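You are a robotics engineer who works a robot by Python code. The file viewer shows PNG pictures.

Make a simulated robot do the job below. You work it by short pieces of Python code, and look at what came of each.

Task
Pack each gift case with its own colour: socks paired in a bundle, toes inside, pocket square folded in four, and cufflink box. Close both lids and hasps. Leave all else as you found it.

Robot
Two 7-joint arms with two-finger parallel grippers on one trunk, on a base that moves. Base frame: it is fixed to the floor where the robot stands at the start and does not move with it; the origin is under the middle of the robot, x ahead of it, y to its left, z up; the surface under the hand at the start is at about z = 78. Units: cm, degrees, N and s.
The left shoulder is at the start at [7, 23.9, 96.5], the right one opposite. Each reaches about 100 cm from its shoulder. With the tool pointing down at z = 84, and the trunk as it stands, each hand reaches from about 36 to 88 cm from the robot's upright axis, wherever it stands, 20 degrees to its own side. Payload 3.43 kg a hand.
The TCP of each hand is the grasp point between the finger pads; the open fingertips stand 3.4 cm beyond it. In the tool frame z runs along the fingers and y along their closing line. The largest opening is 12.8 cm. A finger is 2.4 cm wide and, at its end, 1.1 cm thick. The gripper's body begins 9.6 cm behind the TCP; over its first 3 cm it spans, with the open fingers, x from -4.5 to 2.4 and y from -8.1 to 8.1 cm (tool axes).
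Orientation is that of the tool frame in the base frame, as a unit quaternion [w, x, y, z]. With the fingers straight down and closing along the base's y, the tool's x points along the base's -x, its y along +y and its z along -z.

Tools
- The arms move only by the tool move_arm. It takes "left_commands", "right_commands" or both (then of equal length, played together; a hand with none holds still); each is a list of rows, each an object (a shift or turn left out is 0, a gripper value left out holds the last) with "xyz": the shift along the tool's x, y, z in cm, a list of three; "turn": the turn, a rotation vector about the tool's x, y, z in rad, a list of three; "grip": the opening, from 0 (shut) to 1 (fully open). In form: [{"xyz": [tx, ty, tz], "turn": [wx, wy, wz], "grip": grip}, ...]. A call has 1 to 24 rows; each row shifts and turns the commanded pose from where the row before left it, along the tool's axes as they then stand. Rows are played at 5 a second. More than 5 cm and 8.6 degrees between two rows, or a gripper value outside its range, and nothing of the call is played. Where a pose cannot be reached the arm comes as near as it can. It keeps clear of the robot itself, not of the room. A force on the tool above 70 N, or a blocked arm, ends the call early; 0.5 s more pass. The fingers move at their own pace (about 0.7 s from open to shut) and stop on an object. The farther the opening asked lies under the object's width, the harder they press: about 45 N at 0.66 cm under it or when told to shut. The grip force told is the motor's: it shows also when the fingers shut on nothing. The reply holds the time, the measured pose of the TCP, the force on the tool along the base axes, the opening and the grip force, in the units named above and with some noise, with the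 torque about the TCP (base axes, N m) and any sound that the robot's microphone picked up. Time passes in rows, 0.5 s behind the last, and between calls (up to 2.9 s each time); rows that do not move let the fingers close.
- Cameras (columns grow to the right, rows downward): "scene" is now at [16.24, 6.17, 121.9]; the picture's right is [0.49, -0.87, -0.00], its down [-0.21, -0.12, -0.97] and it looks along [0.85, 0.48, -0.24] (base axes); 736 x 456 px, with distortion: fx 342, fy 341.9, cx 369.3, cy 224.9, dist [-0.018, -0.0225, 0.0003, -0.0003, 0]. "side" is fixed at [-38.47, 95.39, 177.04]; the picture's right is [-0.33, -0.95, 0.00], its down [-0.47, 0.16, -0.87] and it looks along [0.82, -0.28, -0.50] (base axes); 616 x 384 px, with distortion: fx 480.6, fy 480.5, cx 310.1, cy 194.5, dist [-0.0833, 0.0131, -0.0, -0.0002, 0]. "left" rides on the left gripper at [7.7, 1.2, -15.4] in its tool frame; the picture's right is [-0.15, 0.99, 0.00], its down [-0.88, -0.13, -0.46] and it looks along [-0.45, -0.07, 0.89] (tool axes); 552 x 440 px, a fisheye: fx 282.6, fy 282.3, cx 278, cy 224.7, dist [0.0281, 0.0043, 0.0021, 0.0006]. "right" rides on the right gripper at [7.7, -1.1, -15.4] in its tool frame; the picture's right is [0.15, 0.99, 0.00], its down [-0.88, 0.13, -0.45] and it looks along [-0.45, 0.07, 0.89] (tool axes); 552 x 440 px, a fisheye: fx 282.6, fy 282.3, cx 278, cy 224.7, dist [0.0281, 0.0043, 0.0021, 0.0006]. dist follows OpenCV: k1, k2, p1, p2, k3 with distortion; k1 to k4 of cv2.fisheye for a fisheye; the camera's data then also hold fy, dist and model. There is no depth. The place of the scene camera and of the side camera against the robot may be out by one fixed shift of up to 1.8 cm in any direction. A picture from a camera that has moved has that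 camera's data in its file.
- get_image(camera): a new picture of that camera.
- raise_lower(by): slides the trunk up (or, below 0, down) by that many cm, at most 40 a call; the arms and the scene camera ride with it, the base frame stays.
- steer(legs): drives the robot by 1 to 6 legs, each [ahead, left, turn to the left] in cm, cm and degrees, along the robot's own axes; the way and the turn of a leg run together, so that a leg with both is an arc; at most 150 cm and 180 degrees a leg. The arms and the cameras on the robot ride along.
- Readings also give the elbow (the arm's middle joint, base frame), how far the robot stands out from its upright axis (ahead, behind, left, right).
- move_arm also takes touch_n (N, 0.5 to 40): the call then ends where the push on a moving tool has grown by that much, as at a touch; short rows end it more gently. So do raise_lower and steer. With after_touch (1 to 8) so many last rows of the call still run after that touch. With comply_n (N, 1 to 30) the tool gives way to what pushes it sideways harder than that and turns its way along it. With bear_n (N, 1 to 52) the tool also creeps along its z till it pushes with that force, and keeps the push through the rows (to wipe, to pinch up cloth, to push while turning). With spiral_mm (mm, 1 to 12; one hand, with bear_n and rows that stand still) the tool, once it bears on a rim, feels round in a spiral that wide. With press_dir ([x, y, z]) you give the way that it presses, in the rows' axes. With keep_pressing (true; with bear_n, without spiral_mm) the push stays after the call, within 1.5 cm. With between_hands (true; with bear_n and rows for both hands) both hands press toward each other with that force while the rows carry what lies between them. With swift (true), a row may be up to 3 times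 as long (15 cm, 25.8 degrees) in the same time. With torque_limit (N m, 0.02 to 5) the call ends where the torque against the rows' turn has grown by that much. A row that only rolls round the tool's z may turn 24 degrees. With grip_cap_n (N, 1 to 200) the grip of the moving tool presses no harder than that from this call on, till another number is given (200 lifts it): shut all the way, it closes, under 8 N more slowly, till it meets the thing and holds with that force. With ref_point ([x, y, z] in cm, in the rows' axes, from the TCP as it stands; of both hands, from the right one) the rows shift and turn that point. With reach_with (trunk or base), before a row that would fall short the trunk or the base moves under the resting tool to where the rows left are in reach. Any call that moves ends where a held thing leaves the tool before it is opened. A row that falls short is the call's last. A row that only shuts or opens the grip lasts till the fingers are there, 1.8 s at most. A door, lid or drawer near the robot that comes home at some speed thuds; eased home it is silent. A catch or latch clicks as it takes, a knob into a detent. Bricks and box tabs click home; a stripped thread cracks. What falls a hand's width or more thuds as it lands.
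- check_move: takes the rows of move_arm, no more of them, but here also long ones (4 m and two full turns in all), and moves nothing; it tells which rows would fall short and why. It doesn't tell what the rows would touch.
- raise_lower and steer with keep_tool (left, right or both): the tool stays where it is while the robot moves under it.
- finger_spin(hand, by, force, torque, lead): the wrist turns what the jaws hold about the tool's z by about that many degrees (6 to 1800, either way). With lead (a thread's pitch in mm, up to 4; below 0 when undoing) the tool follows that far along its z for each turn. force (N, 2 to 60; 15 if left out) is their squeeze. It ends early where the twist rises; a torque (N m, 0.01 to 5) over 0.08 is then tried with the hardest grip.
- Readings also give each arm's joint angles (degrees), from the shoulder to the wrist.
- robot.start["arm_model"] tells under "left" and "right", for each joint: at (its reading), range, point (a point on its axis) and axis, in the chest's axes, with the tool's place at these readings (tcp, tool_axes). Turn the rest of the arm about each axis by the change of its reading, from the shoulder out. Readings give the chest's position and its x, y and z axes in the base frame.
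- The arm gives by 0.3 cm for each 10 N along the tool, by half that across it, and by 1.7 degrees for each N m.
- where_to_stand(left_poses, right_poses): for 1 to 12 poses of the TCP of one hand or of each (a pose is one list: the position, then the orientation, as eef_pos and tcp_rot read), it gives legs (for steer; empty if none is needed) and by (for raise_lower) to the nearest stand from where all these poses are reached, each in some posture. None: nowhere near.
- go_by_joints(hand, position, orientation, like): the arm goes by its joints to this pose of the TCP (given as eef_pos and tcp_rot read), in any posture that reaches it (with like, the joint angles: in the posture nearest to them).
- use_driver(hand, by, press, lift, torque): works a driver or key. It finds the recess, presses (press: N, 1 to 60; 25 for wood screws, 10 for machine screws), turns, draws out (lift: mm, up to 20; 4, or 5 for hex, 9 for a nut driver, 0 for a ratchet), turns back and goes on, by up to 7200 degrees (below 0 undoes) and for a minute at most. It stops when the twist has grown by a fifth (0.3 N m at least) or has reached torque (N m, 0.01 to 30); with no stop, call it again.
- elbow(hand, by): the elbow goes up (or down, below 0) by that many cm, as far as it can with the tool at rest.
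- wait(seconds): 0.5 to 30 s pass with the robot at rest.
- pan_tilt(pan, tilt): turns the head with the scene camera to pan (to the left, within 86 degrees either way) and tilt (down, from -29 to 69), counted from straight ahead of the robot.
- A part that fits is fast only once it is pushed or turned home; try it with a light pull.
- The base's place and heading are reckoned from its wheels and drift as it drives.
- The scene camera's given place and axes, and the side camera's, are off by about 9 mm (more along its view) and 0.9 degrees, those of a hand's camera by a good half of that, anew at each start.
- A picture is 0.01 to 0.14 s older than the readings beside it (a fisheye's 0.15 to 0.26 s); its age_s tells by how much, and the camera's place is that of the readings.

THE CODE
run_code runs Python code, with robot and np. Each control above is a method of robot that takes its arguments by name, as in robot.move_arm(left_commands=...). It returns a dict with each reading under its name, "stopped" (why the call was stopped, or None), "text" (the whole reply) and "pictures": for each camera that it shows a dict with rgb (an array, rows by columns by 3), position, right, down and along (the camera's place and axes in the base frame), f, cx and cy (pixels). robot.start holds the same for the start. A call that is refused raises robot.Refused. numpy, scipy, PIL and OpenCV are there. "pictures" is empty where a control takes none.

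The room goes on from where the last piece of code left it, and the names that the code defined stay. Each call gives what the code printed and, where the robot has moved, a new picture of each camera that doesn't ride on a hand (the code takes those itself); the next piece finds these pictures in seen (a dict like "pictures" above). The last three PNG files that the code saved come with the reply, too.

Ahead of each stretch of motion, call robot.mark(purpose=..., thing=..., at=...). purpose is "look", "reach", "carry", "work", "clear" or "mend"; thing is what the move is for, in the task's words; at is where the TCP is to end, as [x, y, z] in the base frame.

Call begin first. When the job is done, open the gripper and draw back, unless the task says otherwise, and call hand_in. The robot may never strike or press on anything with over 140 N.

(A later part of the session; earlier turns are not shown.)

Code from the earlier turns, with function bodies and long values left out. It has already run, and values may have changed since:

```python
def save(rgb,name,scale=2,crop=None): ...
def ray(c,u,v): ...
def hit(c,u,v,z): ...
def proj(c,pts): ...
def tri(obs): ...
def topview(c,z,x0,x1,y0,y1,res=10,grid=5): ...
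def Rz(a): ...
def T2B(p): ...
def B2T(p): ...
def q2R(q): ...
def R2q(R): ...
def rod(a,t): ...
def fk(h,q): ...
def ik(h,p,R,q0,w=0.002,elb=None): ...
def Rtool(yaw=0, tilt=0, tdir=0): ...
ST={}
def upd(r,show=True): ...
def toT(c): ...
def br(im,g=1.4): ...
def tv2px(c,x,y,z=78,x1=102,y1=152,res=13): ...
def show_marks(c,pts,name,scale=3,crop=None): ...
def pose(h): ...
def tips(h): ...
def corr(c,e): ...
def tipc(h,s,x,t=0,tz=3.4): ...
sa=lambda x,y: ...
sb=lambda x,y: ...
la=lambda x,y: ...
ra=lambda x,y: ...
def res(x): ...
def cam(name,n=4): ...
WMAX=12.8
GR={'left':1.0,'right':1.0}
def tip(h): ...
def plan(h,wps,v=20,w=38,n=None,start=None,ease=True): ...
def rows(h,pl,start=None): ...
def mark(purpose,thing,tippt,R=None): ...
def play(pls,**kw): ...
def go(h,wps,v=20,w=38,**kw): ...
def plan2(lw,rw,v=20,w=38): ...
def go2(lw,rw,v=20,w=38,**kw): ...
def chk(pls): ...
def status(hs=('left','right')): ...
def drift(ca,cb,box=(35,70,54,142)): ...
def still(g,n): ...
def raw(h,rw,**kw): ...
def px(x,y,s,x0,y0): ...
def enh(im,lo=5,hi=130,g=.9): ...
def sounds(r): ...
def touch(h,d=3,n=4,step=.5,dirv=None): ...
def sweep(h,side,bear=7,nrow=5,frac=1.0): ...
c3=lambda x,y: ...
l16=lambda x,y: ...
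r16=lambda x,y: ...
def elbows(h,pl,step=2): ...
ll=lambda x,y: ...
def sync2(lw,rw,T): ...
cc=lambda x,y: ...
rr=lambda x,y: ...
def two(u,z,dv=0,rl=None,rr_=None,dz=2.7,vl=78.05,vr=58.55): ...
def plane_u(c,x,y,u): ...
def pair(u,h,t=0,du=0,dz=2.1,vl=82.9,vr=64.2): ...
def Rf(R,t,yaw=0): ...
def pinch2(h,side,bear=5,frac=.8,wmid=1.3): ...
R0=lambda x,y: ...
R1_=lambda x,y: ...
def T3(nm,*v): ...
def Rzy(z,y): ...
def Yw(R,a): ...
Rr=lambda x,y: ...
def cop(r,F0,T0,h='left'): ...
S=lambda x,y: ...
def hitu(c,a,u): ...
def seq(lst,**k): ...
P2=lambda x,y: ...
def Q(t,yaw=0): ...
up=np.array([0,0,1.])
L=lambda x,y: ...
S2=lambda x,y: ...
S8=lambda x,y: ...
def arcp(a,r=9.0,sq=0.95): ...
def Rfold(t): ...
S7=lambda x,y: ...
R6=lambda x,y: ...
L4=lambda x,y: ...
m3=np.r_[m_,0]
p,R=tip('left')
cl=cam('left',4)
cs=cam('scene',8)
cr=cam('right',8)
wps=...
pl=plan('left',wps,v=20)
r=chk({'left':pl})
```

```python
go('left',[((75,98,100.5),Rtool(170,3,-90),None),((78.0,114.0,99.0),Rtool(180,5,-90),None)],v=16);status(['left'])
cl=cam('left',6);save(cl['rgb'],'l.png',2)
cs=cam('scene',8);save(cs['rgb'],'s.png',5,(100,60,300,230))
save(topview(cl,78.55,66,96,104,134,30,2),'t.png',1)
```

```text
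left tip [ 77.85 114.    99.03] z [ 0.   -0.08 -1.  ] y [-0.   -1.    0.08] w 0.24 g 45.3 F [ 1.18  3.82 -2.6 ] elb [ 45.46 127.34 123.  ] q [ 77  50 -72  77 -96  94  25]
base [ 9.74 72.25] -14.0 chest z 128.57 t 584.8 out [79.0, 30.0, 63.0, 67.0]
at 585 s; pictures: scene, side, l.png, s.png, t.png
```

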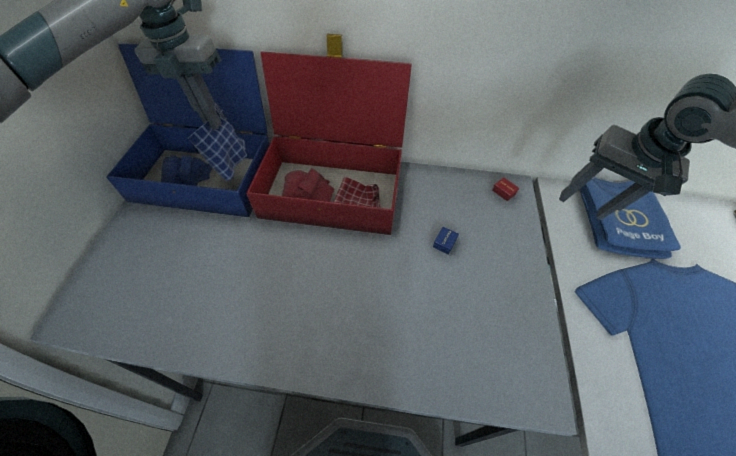

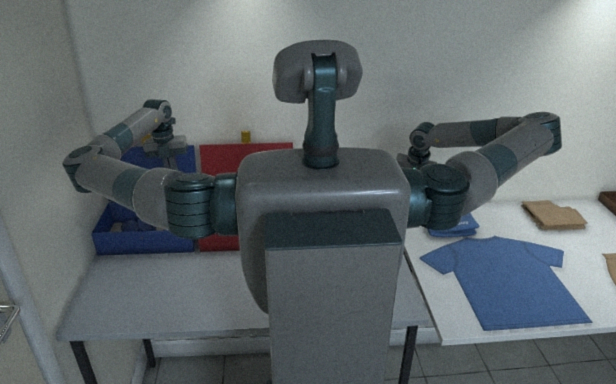

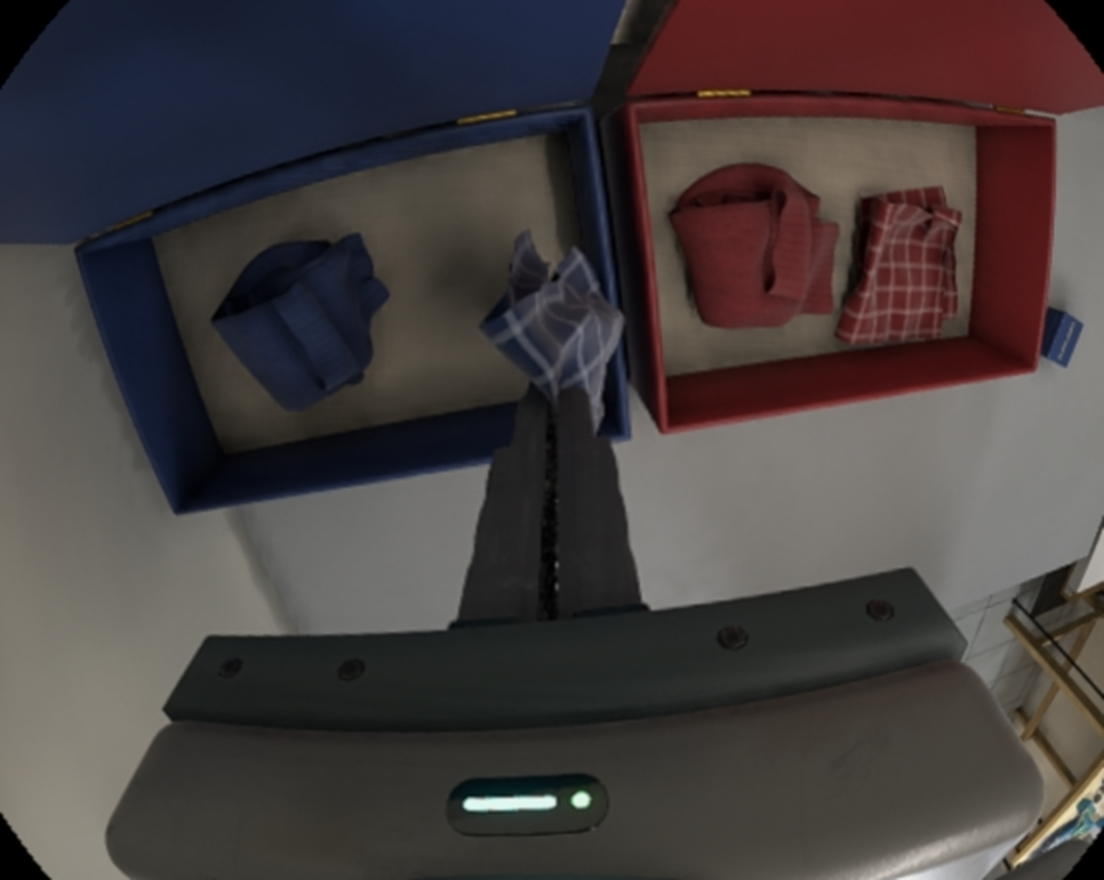

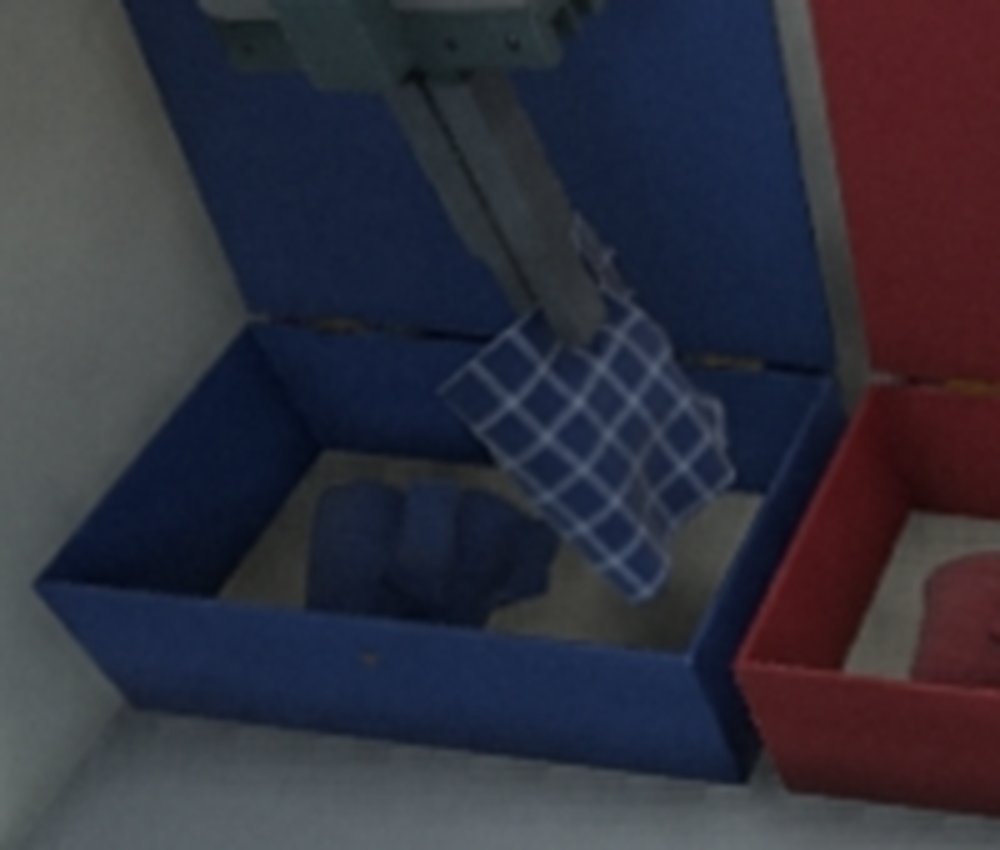

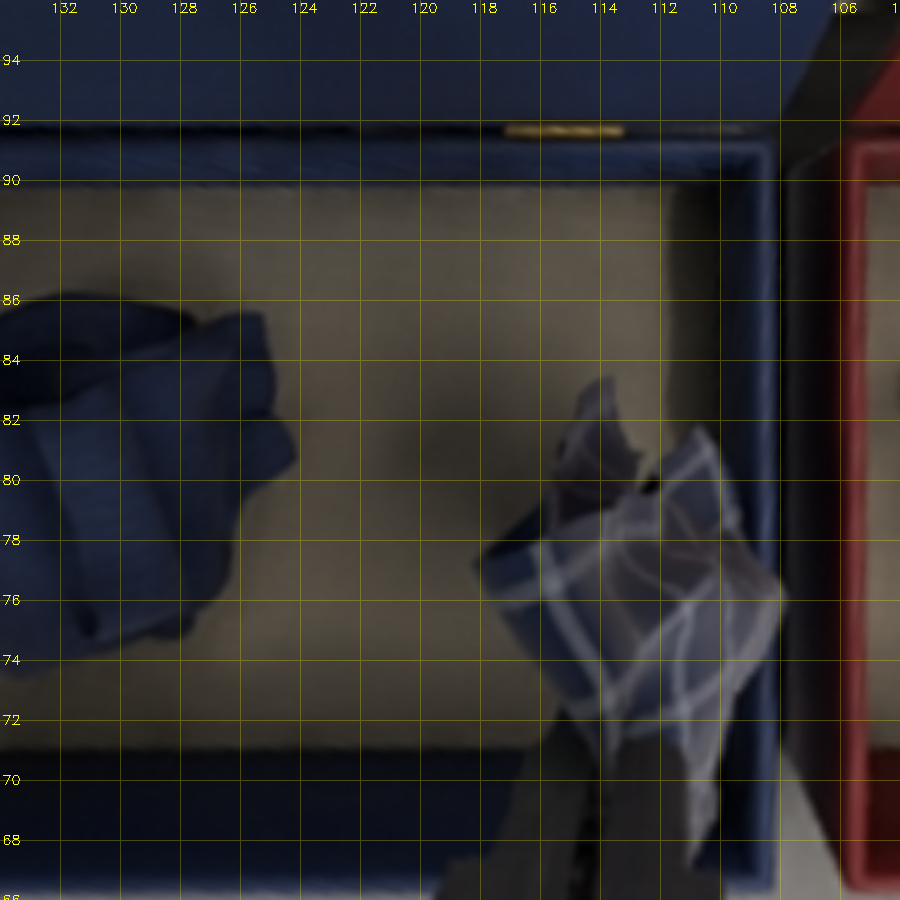

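```python
S5=lambda x,y:px(x,y,5,100,60)
print('near',tri([(cl,*P2(597,435)),(cs,*S5(640,603))]))
for a in [(525,230),(575,248),(622,322),(583,305)]:
    for b in [(735,478),(722,405),(665,540)]:
        p_,e=tri([(cl,*P2(*a)),(cs,*S5(*b))]);print(a,b,p_,np.round(e[0],2))
print('top far',tri([(cl,*P2(480,326)),(cs,*S5(578,215))]))
print(hitu(cs,S5(438,390),72.0),hitu(cs,S5(438,390),73.0))
```

```text
near (array([ 72.  , 111.75,  88.75]), [0.019603941798128324, 0.01960394179816034])
(525, 230) (735, 478) [ 84.15 113.5   84.84] 0.51
(525, 230) (722, 405) [ 84.57 113.35  89.15] 0.74
(525, 230) (665, 540) [ 82.78 115.23  82.37] 1.61
(575, 248) (735, 478) [ 82.49 111.57  86.84] 0.21
(575, 248) (722, 405) [ 83.12 111.66  90.75] 0.11
(575, 248) (665, 540) [ 81.   113.05  84.83] 2.3
(622, 322) (735, 478) [ 78.93 109.67  90.16] 0.15
(622, 322) (722, 405) [ 79.94 109.99  93.49] 0.41
(622, 322) (665, 540) [ 77.33 110.97  88.35] 1.79
(583, 305) (735, 478) [ 80.09 111.02  88.79] 0.65
(583, 305) (722, 405) [ 80.97 111.17  92.38] 0.85
(583, 305) (665, 540) [ 78.54 112.45  86.71] 1.31
top far (array([ 82.59, 115.48, 101.06]), [0.5596181662075552, 0.5596181662075679])
[ 72.   116.45 100.14] [ 73.   117.34  99.21]
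at 585 s; pictures: none, as the robot has not moved
```

```python
Rc=lambda t:Rtool(180,t,-90)
wps=[((78.5,115.2,95.5),Rc(5),None),((78.5,114.3,90.6),Rc(9),None),((78.5,114.9,88.9),Rc(11),None),((78.5,117.0,87.2),Rc(15),None),((78.5,119.6,84.2),Rc(19),None),((78.5,121.2,80.4),Rc(23),None)]
pl=plan('left',wps,v=7);r=chk({'left':pl});print(len(pl),elbows('left',pl,4).round(0))
if 'every row' in r['text']:
    mark('carry','blue pocket square',wps[-1][0],wps[-1][1]);play({'left':pl});status(['left'])
cl=cam('left',6);save(cl['rgb'],'l.png',2)
```

```text
CHECK every row is in reach
17 [[ 46. 127. 123.   0.  76.  50. -72.  75. -96.  93.  23.]
 [ 46. 126. 120.   0.  72.  49. -72.  71. -96.  88.  20.]
 [ 45. 126. 118.   0.  67.  48. -70.  64. -92.  83.  12.]
 [ 45. 125. 116.   0.  64.  46. -67.  50. -87.  82.  -2.]
 [ 47. 122. 114.   0.  62.  41. -65.  33. -83.  82. -16.]
 [ 47. 122. 114.   0.  62.  41. -65.  33. -83.  82. -16.]]
left tip [ 78.57 121.07  80.37] z [ 0.   -0.39 -0.92] y [-0.   -0.92  0.39] w 0.2 g 44.7 F [ 0.84  3.94 -1.4 ] elb [ 46.42 123.25 114.1 ] q [ 62  43 -65  36 -83  81 -14]
base [ 9.74 72.25] -14.0 chest z 128.57 t 588.8 out [80.0, 30.0, 65.0, 67.0]
at 589 s; pictures: scene, side, l.png
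```

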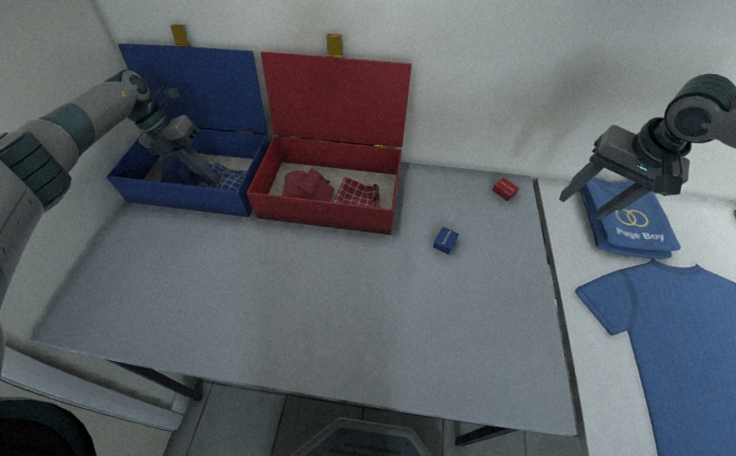

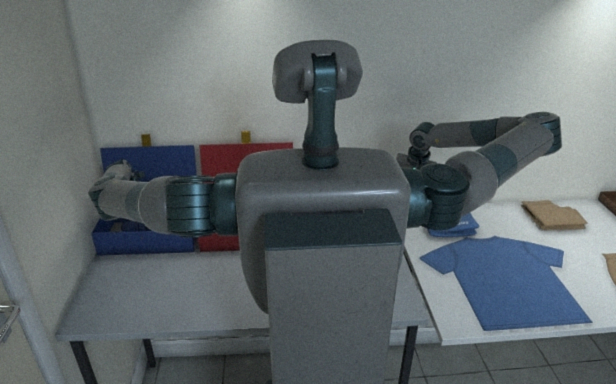

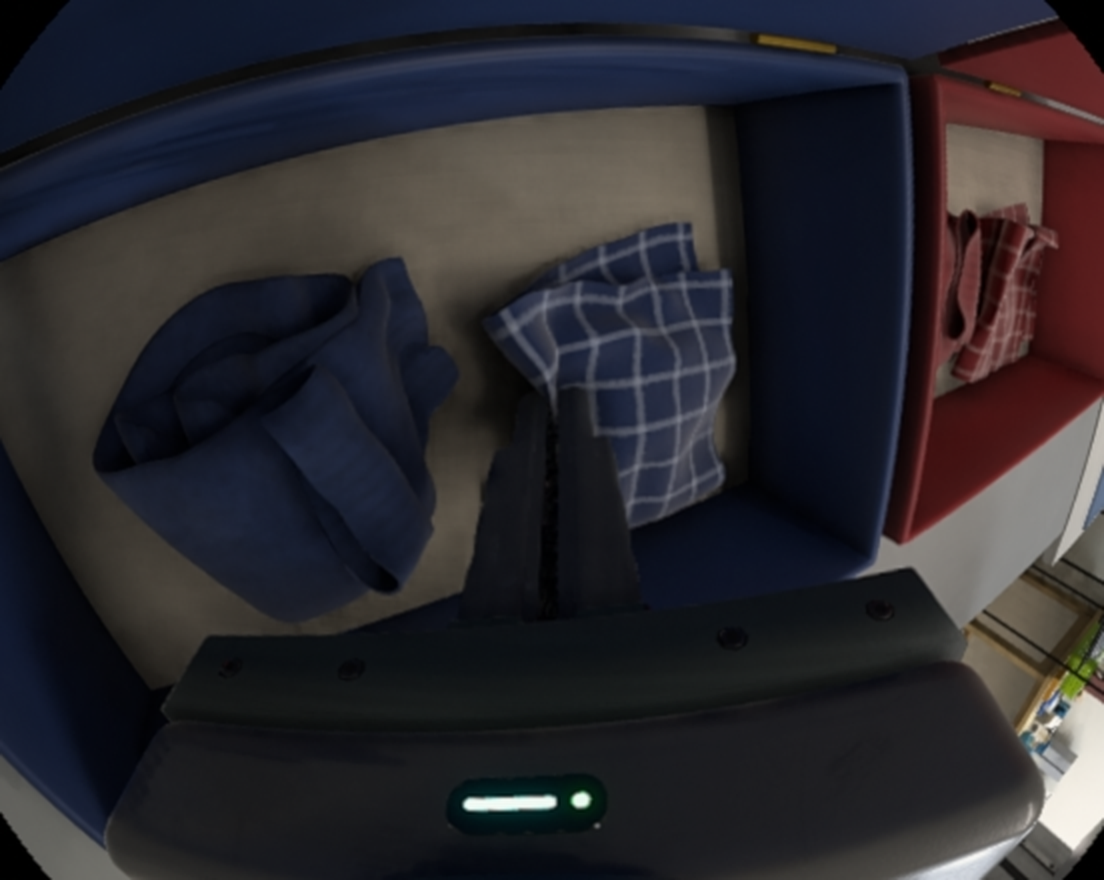

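```python
p,R=tip('left');p1=p+R[:,1]*0.75-up*0.55
wps=[(p1,R,1.9),(p1+np.array([0,2.3,0.7]),Rc(20),1.9),(p1+np.array([0,2.4,5]),Rc(12),1.9),((78.5,119,93),Rc(4),3.0)]
mark('clear','blue pocket square',wps[-1][0],wps[-1][1])
go('left',wps[:2],v=4);go('left',wps[2:],v=12);status(['left'])
cl=cam('left',8);save(cl['rgb'],'l.png',2)
save(topview(cl,78.8,68,92,106,130,40,2),'t.png',1)
```

```text
left tip [ 78.64 119.02  93.05] z [-0.01 -0.07 -1.  ] y [ 0.   -1.    0.07] w 2.99 g 0.0 F [ 0.91  4.47 -2.4 ] elb [ 45.08 127.24 120.9 ] q [ 73  50 -73  68 -98  89  16]
base [ 9.74 72.25] -14.0 chest z 128.57 t 593.9 out [80.0, 30.0, 62.0, 67.0]
at 594 s; pictures: scene, side, l.png, t.png
```

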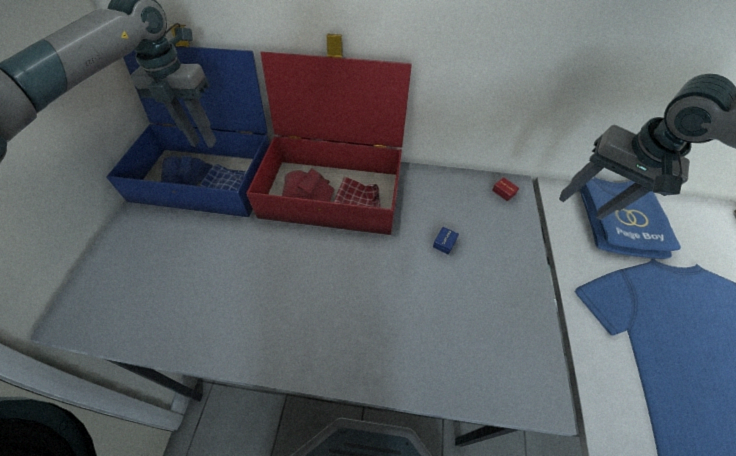

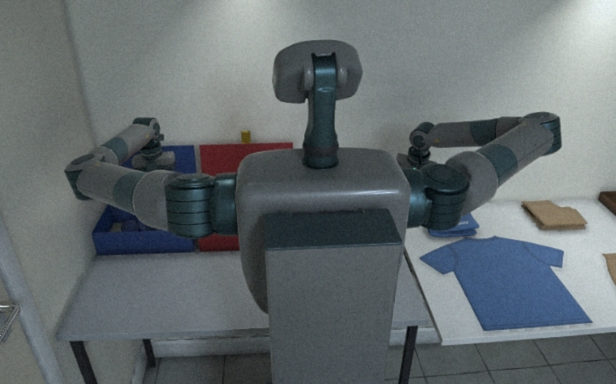

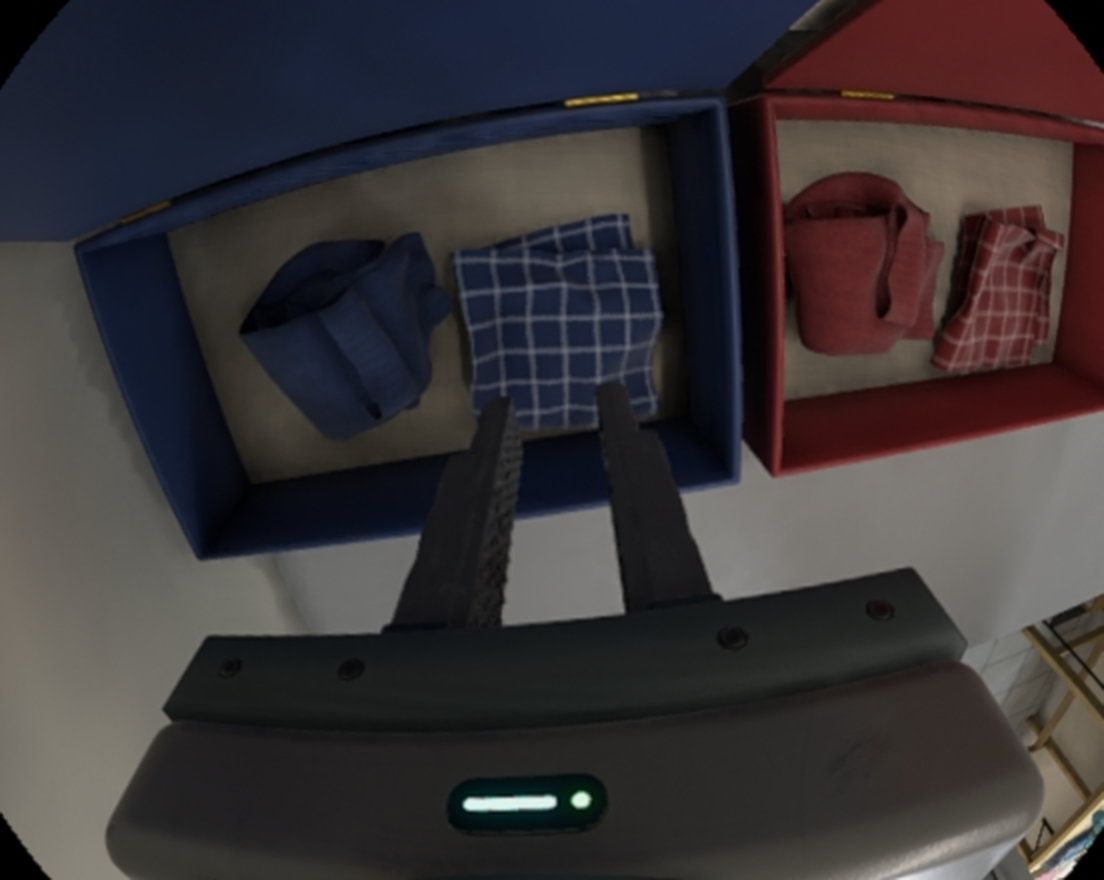

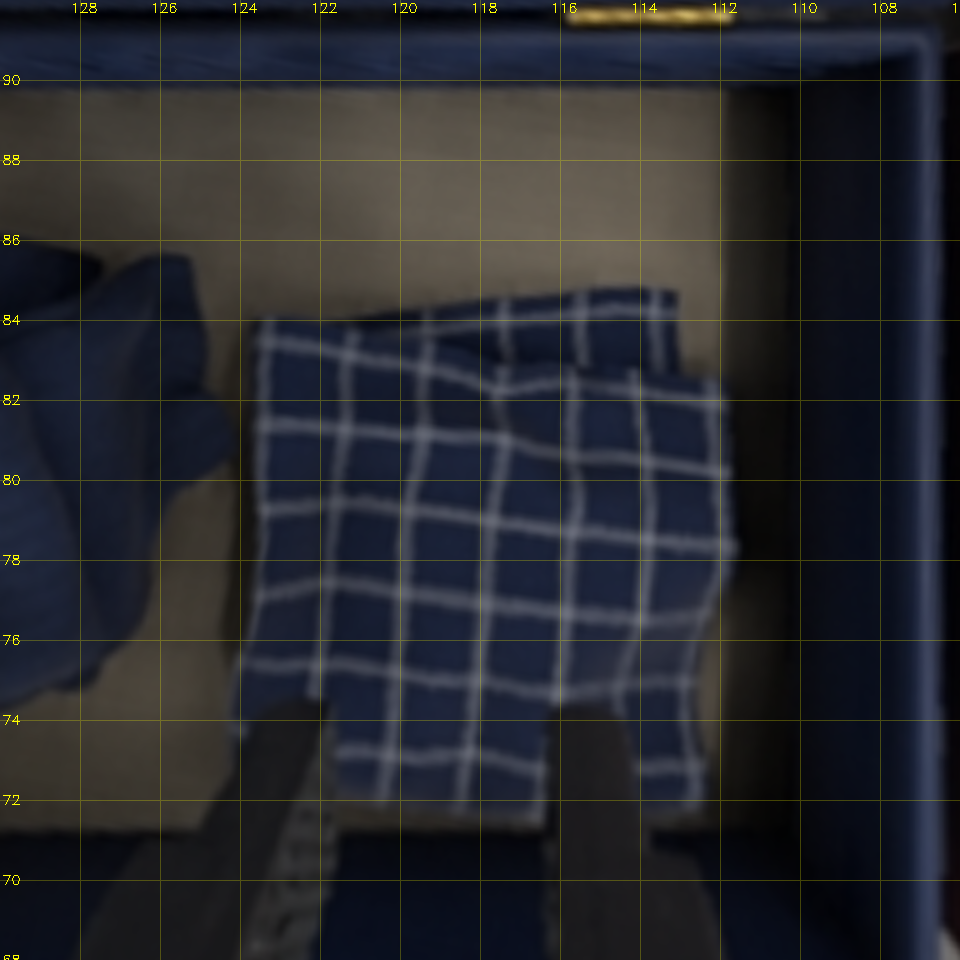

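```python
cs=cam('scene',10);cr=cam('right',8)
save(cs['rgb'],'s.png',8,(420,165,535,265));save(cr['rgb'],'r.png',2)
```

```text
at 594 s; pictures: s.png, r.png
```

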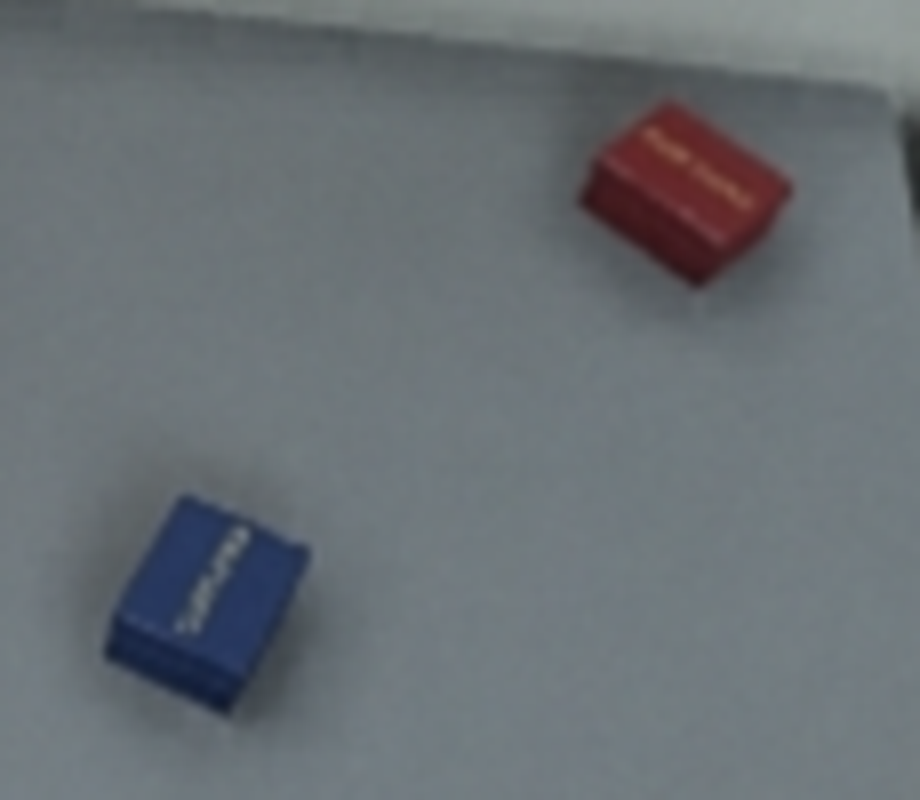

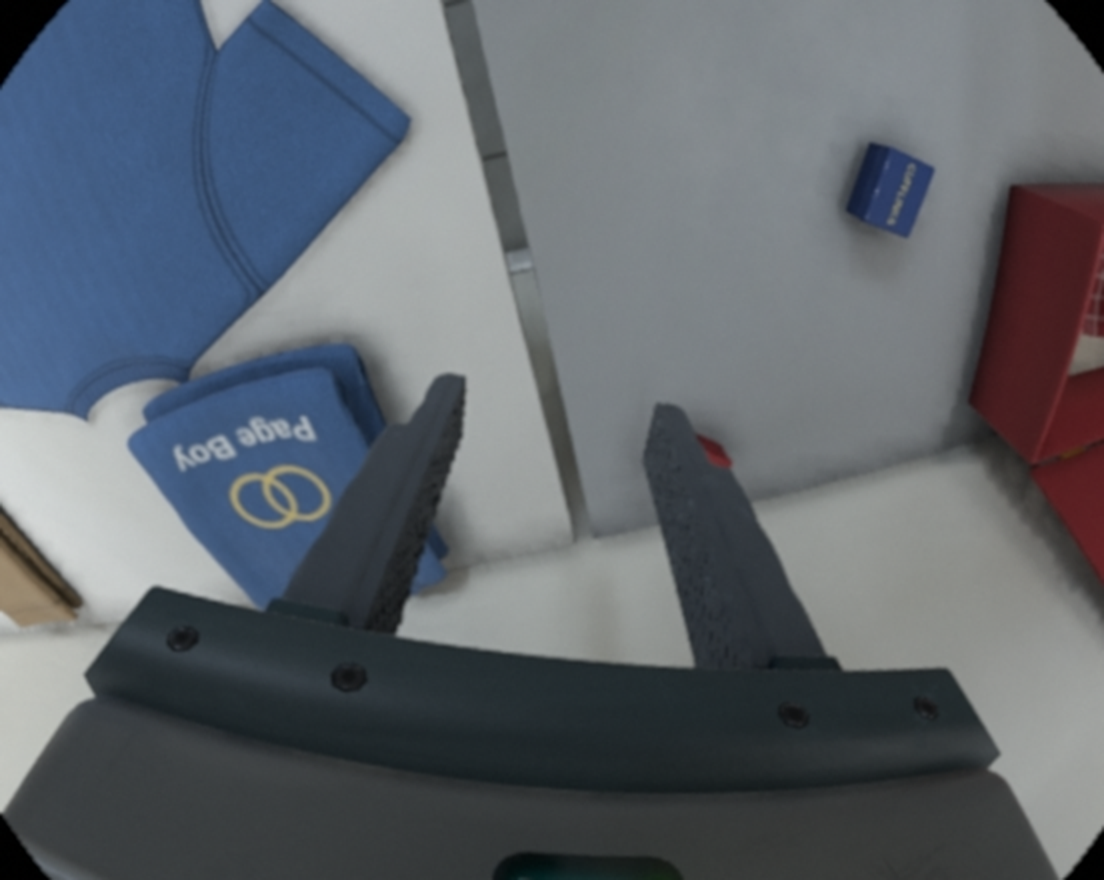

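```python
S8=lambda x,y:px(x,y,8,420,165)
def box(c,pts,z,f):
    P=np.array([hit(c,*f(*a),z)[:2] for a in pts]);ctr=P.mean(0)
    e1=(P[1]-P[0]+P[2]-P[3])/2;e2=(P[3]-P[0]+P[2]-P[1])/2
    print('ctr',ctr.round(2),'e1',np.linalg.norm(e1).round(2),np.degrees(np.arctan2(e1[1],e1[0])).round(1),'e2',np.linalg.norm(e2).round(2),np.degrees(np.arctan2(e2[1],e2[0])).round(1));return ctr
print(hit(cs,*S8(228,716),78.2),hit(cs,*S8(104,660),78.2),hit(cs,*S8(698,289),78.2),hit(cs,*S8(578,203),78.2))
for z in (80.7,81.0):
    box(cs,[(114,612),(183,494),(312,546),(245,675)],z,S8)
    box(cs,[(722,250),(593,162),(668,98),(796,184)],z,S8)
Rb=Rtool(70,15,70);Rr2=Rtool(-45,20,-45)
pl=plan('left',[((74,100,96),Rtool(140,4,60),5),((69.5,64,88),Rb,7.5),((70.2,61.5,78.9),Rb,7.5)],v=25,w=50);r=chk({'left':pl});print(elbows('left',pl,3).round(0))
pl=plan('right',[((87,48,87),Rr2,7.5),((89.6,45.6,78.9),Rr2,7.5),((88,48,90),Rr2,5),((87,83,92),Rtool(0,20,0),5),((87.5,83,79.4),Rtool(0,20,0),5)],v=30,w=50);r=chk({'right':pl});print(elbows('right',pl,3).round(0))
```

```text
[66.93 60.83 78.2 ] [68.28 64.4  78.2 ] [85.4  45.95 78.2 ] [88.57 49.56 78.2 ]
ctr [69.77 61.76] e1 4.94 -22.2 e2 3.95 -111.0
ctr [88.07 46.65] e1 4.94 49.7 e2 4.22 -39.0
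ctr [69.56 61.82] e1 4.91 -22.2 e2 3.93 -111.0
ctr [87.77 46.77] e1 4.92 49.7 e2 4.2 -39.0
CHECK every row is in reach
[[  45.  127.  121.    0.   73.   50.  -73.   72.  -98.   90.   16.]
 [  47.  125.  121.    0.   75.   46.  -76.   89. -101.   93.   14.]
 [  52.  119.  121.    0.   77.   36.  -80.   96. -104.   97.    8.]
 [  57.  107.  121.    0.   78.   19.  -85.   93. -105.   99.   -1.]
 [  59.   95.  120.    0.   78.    2.  -91.   81. -108.   98.  -17.]
 [  57.   87.  117.    0.   74.   -8.  -96.   68. -111.   93.  -32.]
 [  55.   85.  114.    0.   70.  -11.  -99.   59. -114.   88.  -36.]]
CHECK every row is in reach
[[  46.   16.  131.    0.   97.   53. -113.  103.  -99.   62. -104.]
 [  55.   28.  129.    0.   92.   33. -113.   85. -103.   66.  -85.]
 [  58.   35.  123.    0.   84.   22. -115.   65. -105.   64.  -82.]
 [  58.   35.  124.    0.   85.   23. -115.   65. -105.   65.  -83.]
 [  58.   35.  128.    0.   91.   23. -114.   74. -104.   69.  -83.]
 [  60.   42.  128.    0.   91.   12. -112.   72. -103.   69.  -89.]
 [  60.   53.  127.    0.   89.   -1. -110.   61. -101.   68. -100.]
 [  59.   56.  126.    0.   88.   -6. -108.   55. -100.   65. -112.]
 [  57.   59.  119.    0.   78.  -10. -111.   42. -103.   58. -117.]
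 [  57.   60.  117.    0.   76.  -12. -112.   39. -103.   57. -119.]]
at 594 s; pictures: scene, side
```

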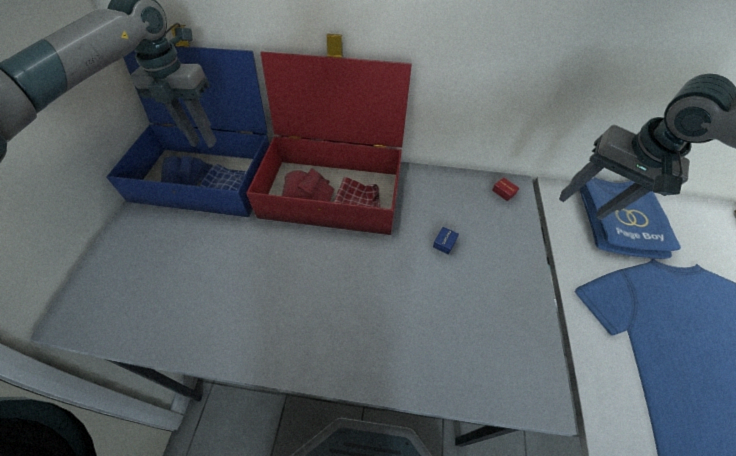

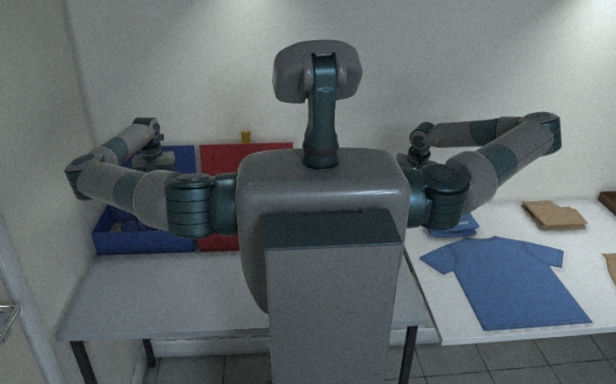

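```python
Rb=Rtool(68,15,68);cb=np.array([69.9,61.7,78.9])
mark('reach','blue cufflink box',cb,Rb)
go('left',[((75,103,95.5),Rtool(150,4,60),4.5),((69.6,66,92),Rtool(78,13,68),7.2),(cb-Rb[:,2]*6.5,Rb,7.2)],v=28,w=55);status(['left'])
cl=cam('left',6);save(cl['rgb'],'l.png',4,(170,100,380,280))
```

```text
left tip [69.29 60.05 85.2 ] z [ 0.09  0.24 -0.97] y [-0.93  0.37  0.  ] w 7.17 g 0.0 F [ 0.78  2.16 -1.4 ] elb [ 56.67  85.62 117.7 ] q [  76  -10  -97   67 -110   93  -33]
base [ 9.74 72.25] -14.0 chest z 128.5 t 597.7 out [65.0, 30.0, 31.0, 67.0]
at 598 s; pictures: scene, side, l.png
```

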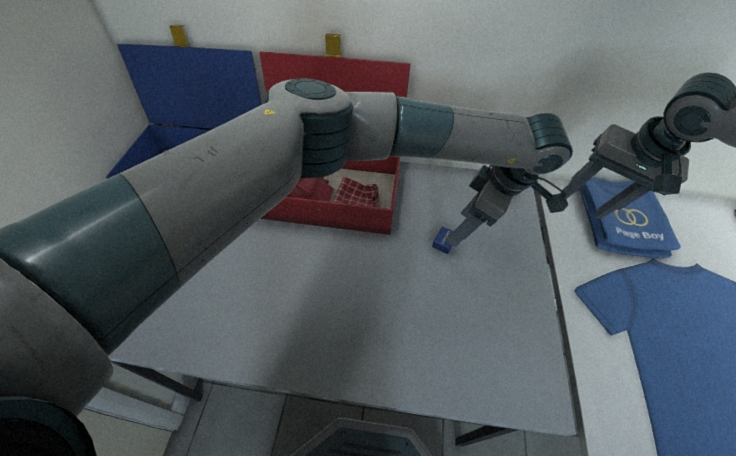

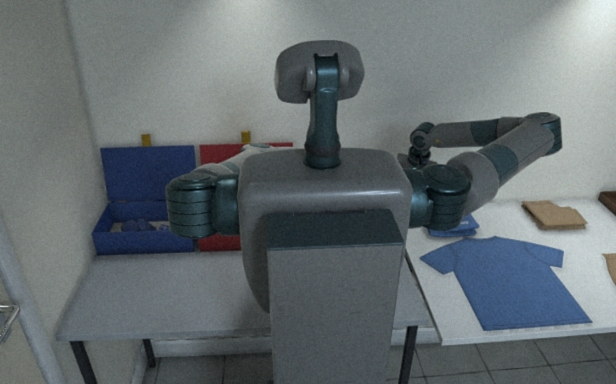

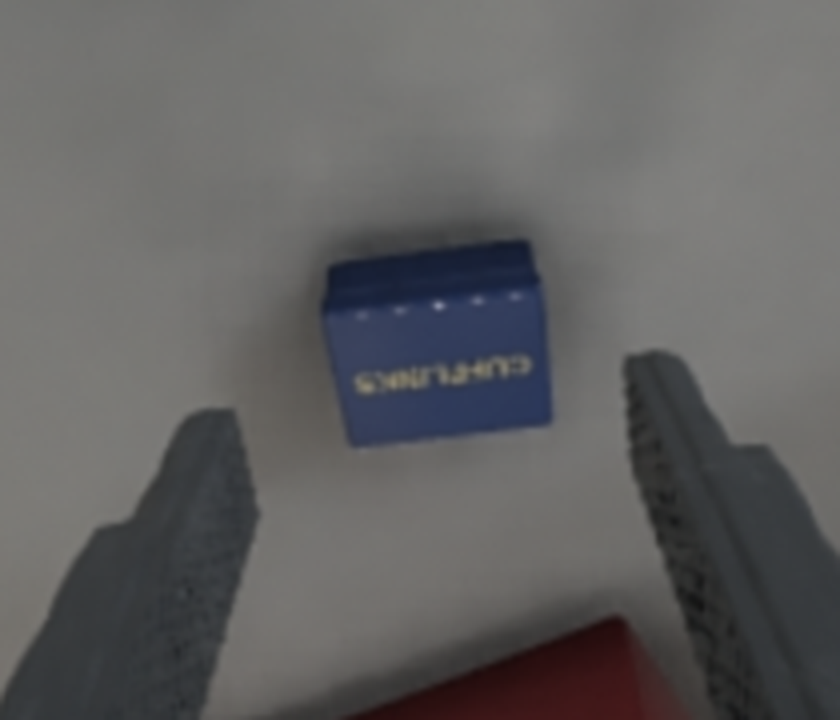

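```python
L4=lambda x,y:px(x,y,4,170,100)
ctr=box(cl,[(543,290),(322,317),(349,449),(553,425)],80.9,L4)
print(hit(cl,*L4(328,265),78.2),hit(cl,*L4(530,240),78.2))
cb=np.r_[ctr,78.85]+np.array([Rb[0,2],Rb[1,2],0])*0.7
mark('reach','blue cufflink box',cb,Rb)
if np.linalg.norm(ctr-np.array([69.9,61.7]))<1.2:
    go('left',[(cb,Rb,7.0)],v=10)
    raw('left',[{'grip':0.0}],grip_cap_n=20);status(['left'])
    mark('carry','blue cufflink box',(87.4,116,79.3),Rtool(0,15,0))
    go('left',[(cb+up*4,None,None)],v=12);status(['left'])
cl=cam('left',4);save(cl['rgb'],'l.png',4,(170,100,380,280))
```

```text
ctr [69.85 61.55] e1 4.83 -22.8 e2 3.74 66.7
[71.45 59.11 78.2 ] [67.02 60.98 78.2 ]
left tip [69.92 61.77 78.82] z [ 0.1   0.24 -0.97] y [-0.93  0.37  0.  ] w 4.96 g 17.4 F [ 0.59  2.11 -1.4 ] elb [ 55.72  86.09 114.4 ] q [  71  -10 -100   63 -113   88  -35]
base [ 9.74 72.25] -14.0 chest z 128.5 t 601.6 out [66.0, 30.0, 31.0, 67.0]
left tip [69.96 61.74 82.85] z [ 0.1   0.24 -0.97] y [-0.93  0.37  0.  ] w 4.96 g 16.6 F [ 0.52  1.99 -1.6 ] elb [ 56.68  86.76 116.7 ] q [  74   -9  -99   67 -111   91  -34]
base [ 9.74 72.25] -14.0 chest z 128.5 t 602.8 out [66.0, 30.0, 30.0, 67.0]
at 603 s; pictures: scene, side, l.png
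```

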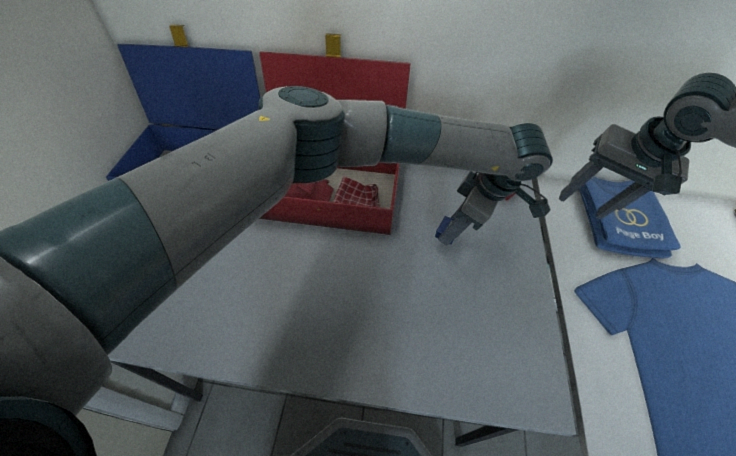

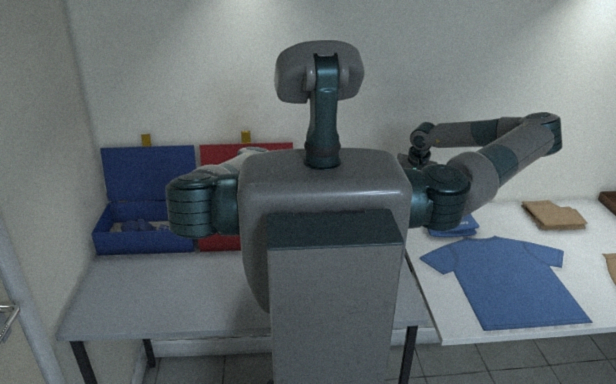

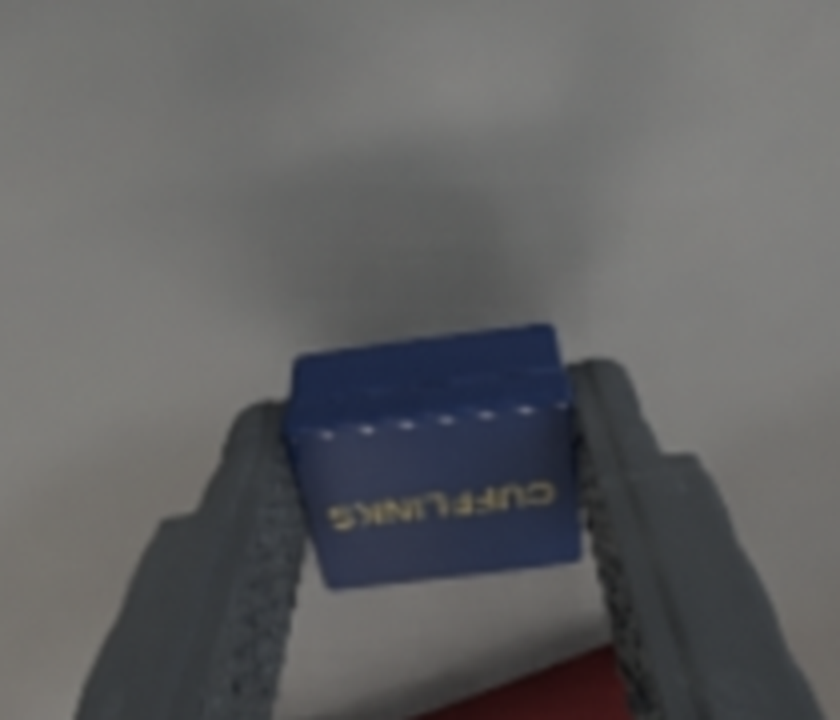

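```python
Rp=Rtool(0,15,0);pb=np.array([87.5,119.3,79.25])
Rr2=Rtool(-40,20,-40);cr_=np.array([88.3,46.6,78.9])
lw=[((71,68,92),Rtool(60,14,60),None),((80,104,95),Rtool(15,14,15),None),(pb-Rp[:,2]*11.5,Rp,None),(pb-Rp[:,2]*3.2,Rp,None)]
pll=plan('left',lw,v=24,w=45)
plr=plan('right',[((80,46,92),Rtool(-34,17,-25),7.0),(cr_-Rr2[:,2]*6.5,Rr2,7.0)],v=12,w=25)
plr=[(pose('right')[0],pose('right')[1],GR['right'])]*5+plr
pl={'left':pll,'right':plr};print(len(pll),len(plr));r=chk({'left':pll});print(elbows('left',pll,3).round(0))
if 'every row' in r['text'] and elbows('left',pll,1)[:,1].max()<133:
    mark('carry','blue cufflink box',pb,Rp);play(pl);status()
cl=cam('left',4);save(cl['rgb'],'l.png',2)
cr=cam('right',6);save(cr['rgb'],'r.png',4,(170,100,380,280))
```

```text
21 15
CHECK every row is in reach
[[  57.   88.  118.    0.   76.   -7.  -98.   70. -110.   92.  -35.]
 [  59.   96.  123.    0.   82.    5.  -95.   85. -106.   94.  -42.]
 [  58.  106.  125.    0.   85.   18.  -96.   95. -107.   90.  -58.]
 [  54.  116.  126.    0.   86.   33.  -97.   98. -108.   83.  -82.]
 [  49.  124.  127.    0.   87.   44.  -97.   94. -106.   76. -111.]
 [  45.  128.  126.    0.   84.   51.  -96.   81. -101.   68. -141.]
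 [  47.  126.  122.    0.   78.   48.  -95.   66.  -97.   61. -161.]
 [  48.  124.  119.    0.   74.   44.  -94.   58.  -96.   57. -164.]]
left tip [ 86.74 119.18  82.16] z [ 0.27 -0.01 -0.96] y [-0.    1.   -0.01] w 4.96 g 17.2 F [ 0.13 -0.48  0.1 ] elb [ 47.43 124.54 119.7 ] q [  74   45  -95   60  -96   56 -162]
right tip [86.65 48.05 84.96] z [ 0.26 -0.22 -0.94] y [ 0.64  0.77 -0.01] w 6.9 g 0.1 F [-0.15  0.58 -2.3 ] elb [ 56.85  32.99 125.1 ] q [  87   25 -115   74 -108   66  -81]
base [ 9.74 72.25] -14.0 chest z 128.63 t 608.4 out [81.0, 30.0, 59.0, 48.0]
at 608 s; pictures: scene, side, l.png, r.png
```

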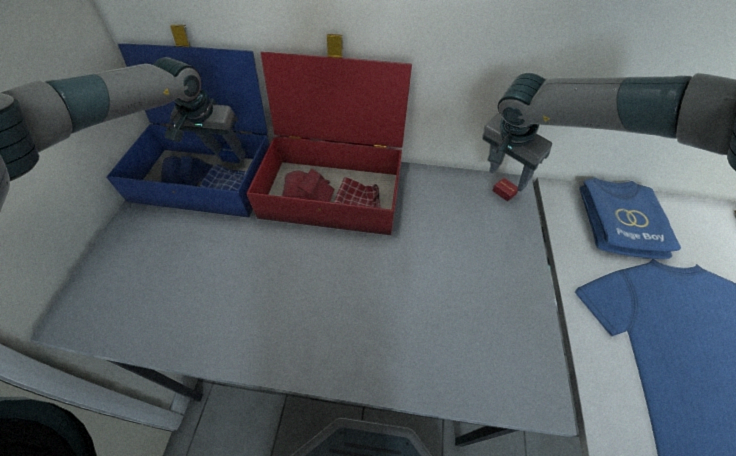

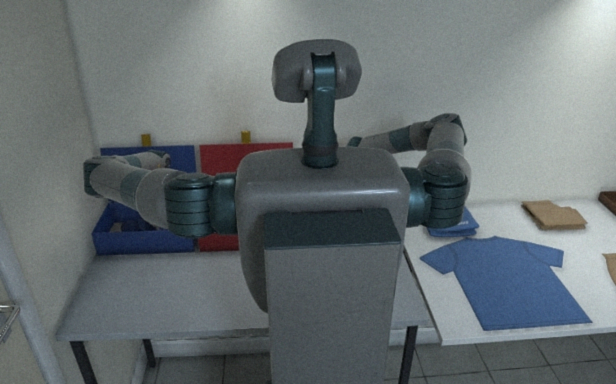

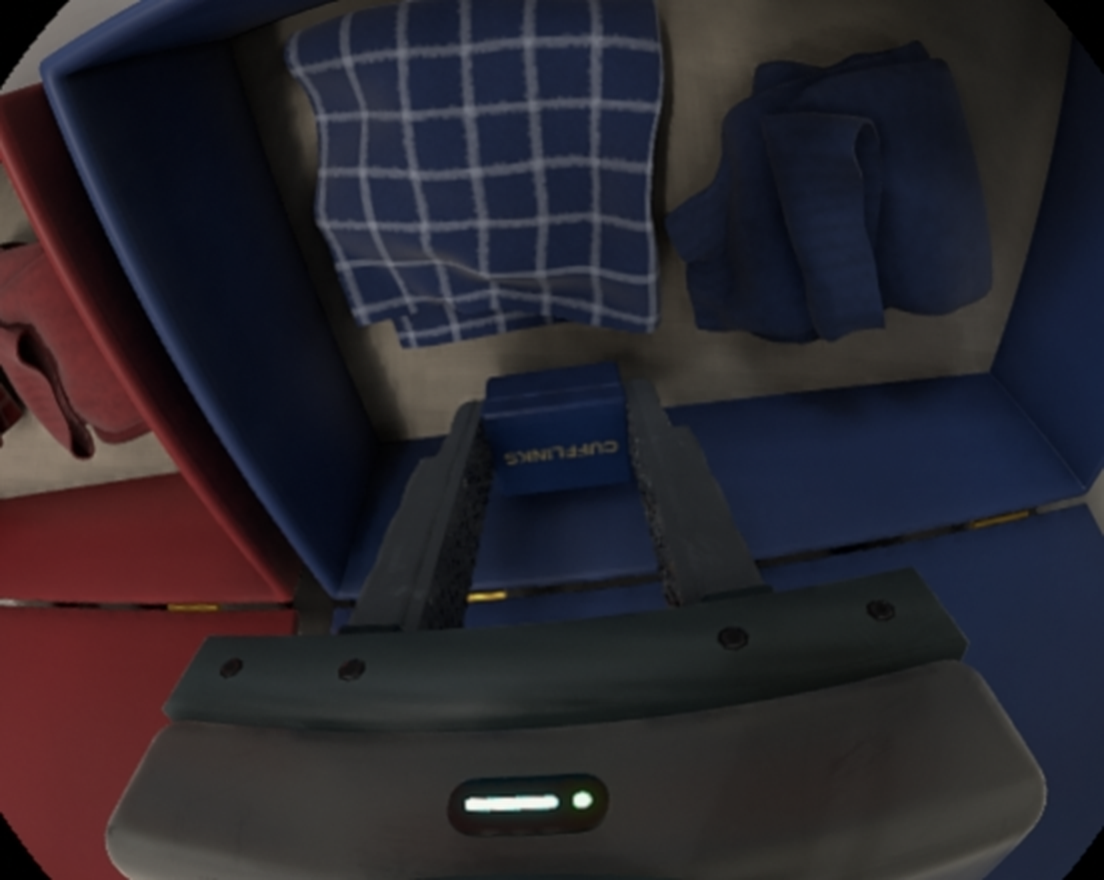

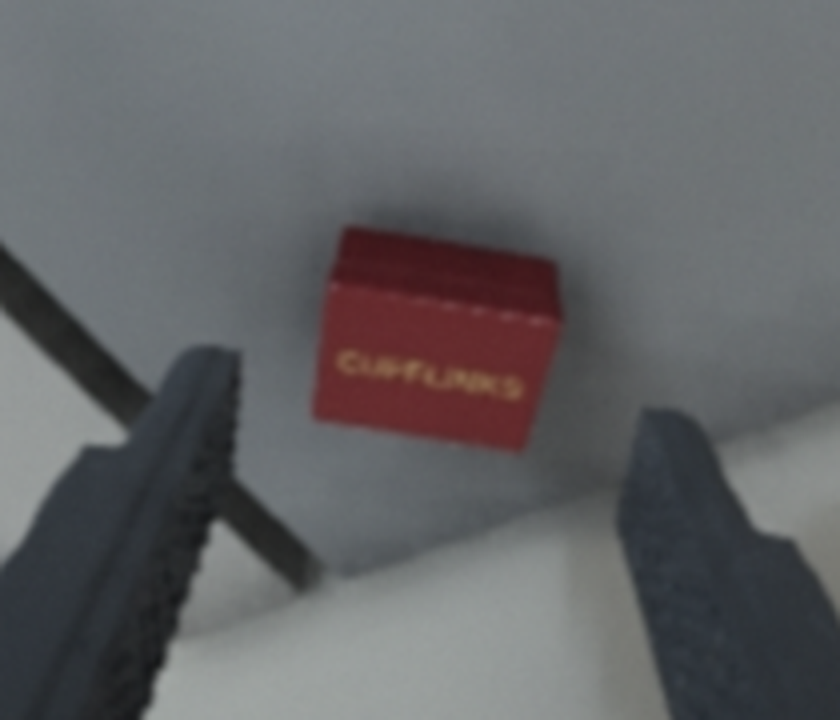

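```python
ctr_r=box(cr,[(331,285),(565,319),(524,453),(312,417)],80.9,L4);print(hit(cr,*L4(345,226),78.2),hit(cr,*L4(555,261),78.2))
mark('carry','blue cufflink box',pb,Rp)
go('left',[(pb+up*0.7,Rp,None)],v=6)
touch('left',1.4,3,.35);status(['left'])
p,R=tip('left')
mark('clear','blue cufflink box',p-R[:,2]*13,Rp)
raw('left',[{'grip':round(6.3/WMAX,3)}])
go('left',[(p-R[:,2]*4,None,None),(p-R[:,2]*12.5,None,6.3)],v=14);status(['left'])
cl=cam('left',6);save(cl['rgb'],'l.png',2)
```

```text
ctr [88.11 46.77] e1 4.81 48.8 e2 3.79 -41.9
[85.4  45.99 78.2 ] [88.53 49.55 78.2 ]
STOPPED stopped in row 4 (left hand): the force on the tool changed by as much as was asked; the commanded pose now lies on the row's line, as far along as the tool got
left tip [ 87.48 119.31  79.35] z [ 0.26 -0.   -0.97] y [-0.  1. -0.] w 4.96 g 17.2 F [ 0.17  0.15 -0.2 ] elb [ 48.56 122.56 118.  ] q [  72   42  -94   54  -95   54 -166]
base [ 9.74 72.25] -14.0 chest z 128.63 t 610.8 out [81.0, 30.0, 57.0, 48.0]
left tip [ 84.21 119.32  91.46] z [ 0.26 -0.   -0.97] y [-0.  1. -0.] w 6.36 g 0.1 F [ 0.46  0.22 -0.4 ] elb [ 44.73 128.18 124.5 ] q [  82   52  -94   74  -98   65 -157]
base [ 9.74 72.25] -14.0 chest z 128.63 t 613.2 out [81.0, 30.0, 63.0, 48.0]
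at 613 s; pictures: scene, side, l.png
```

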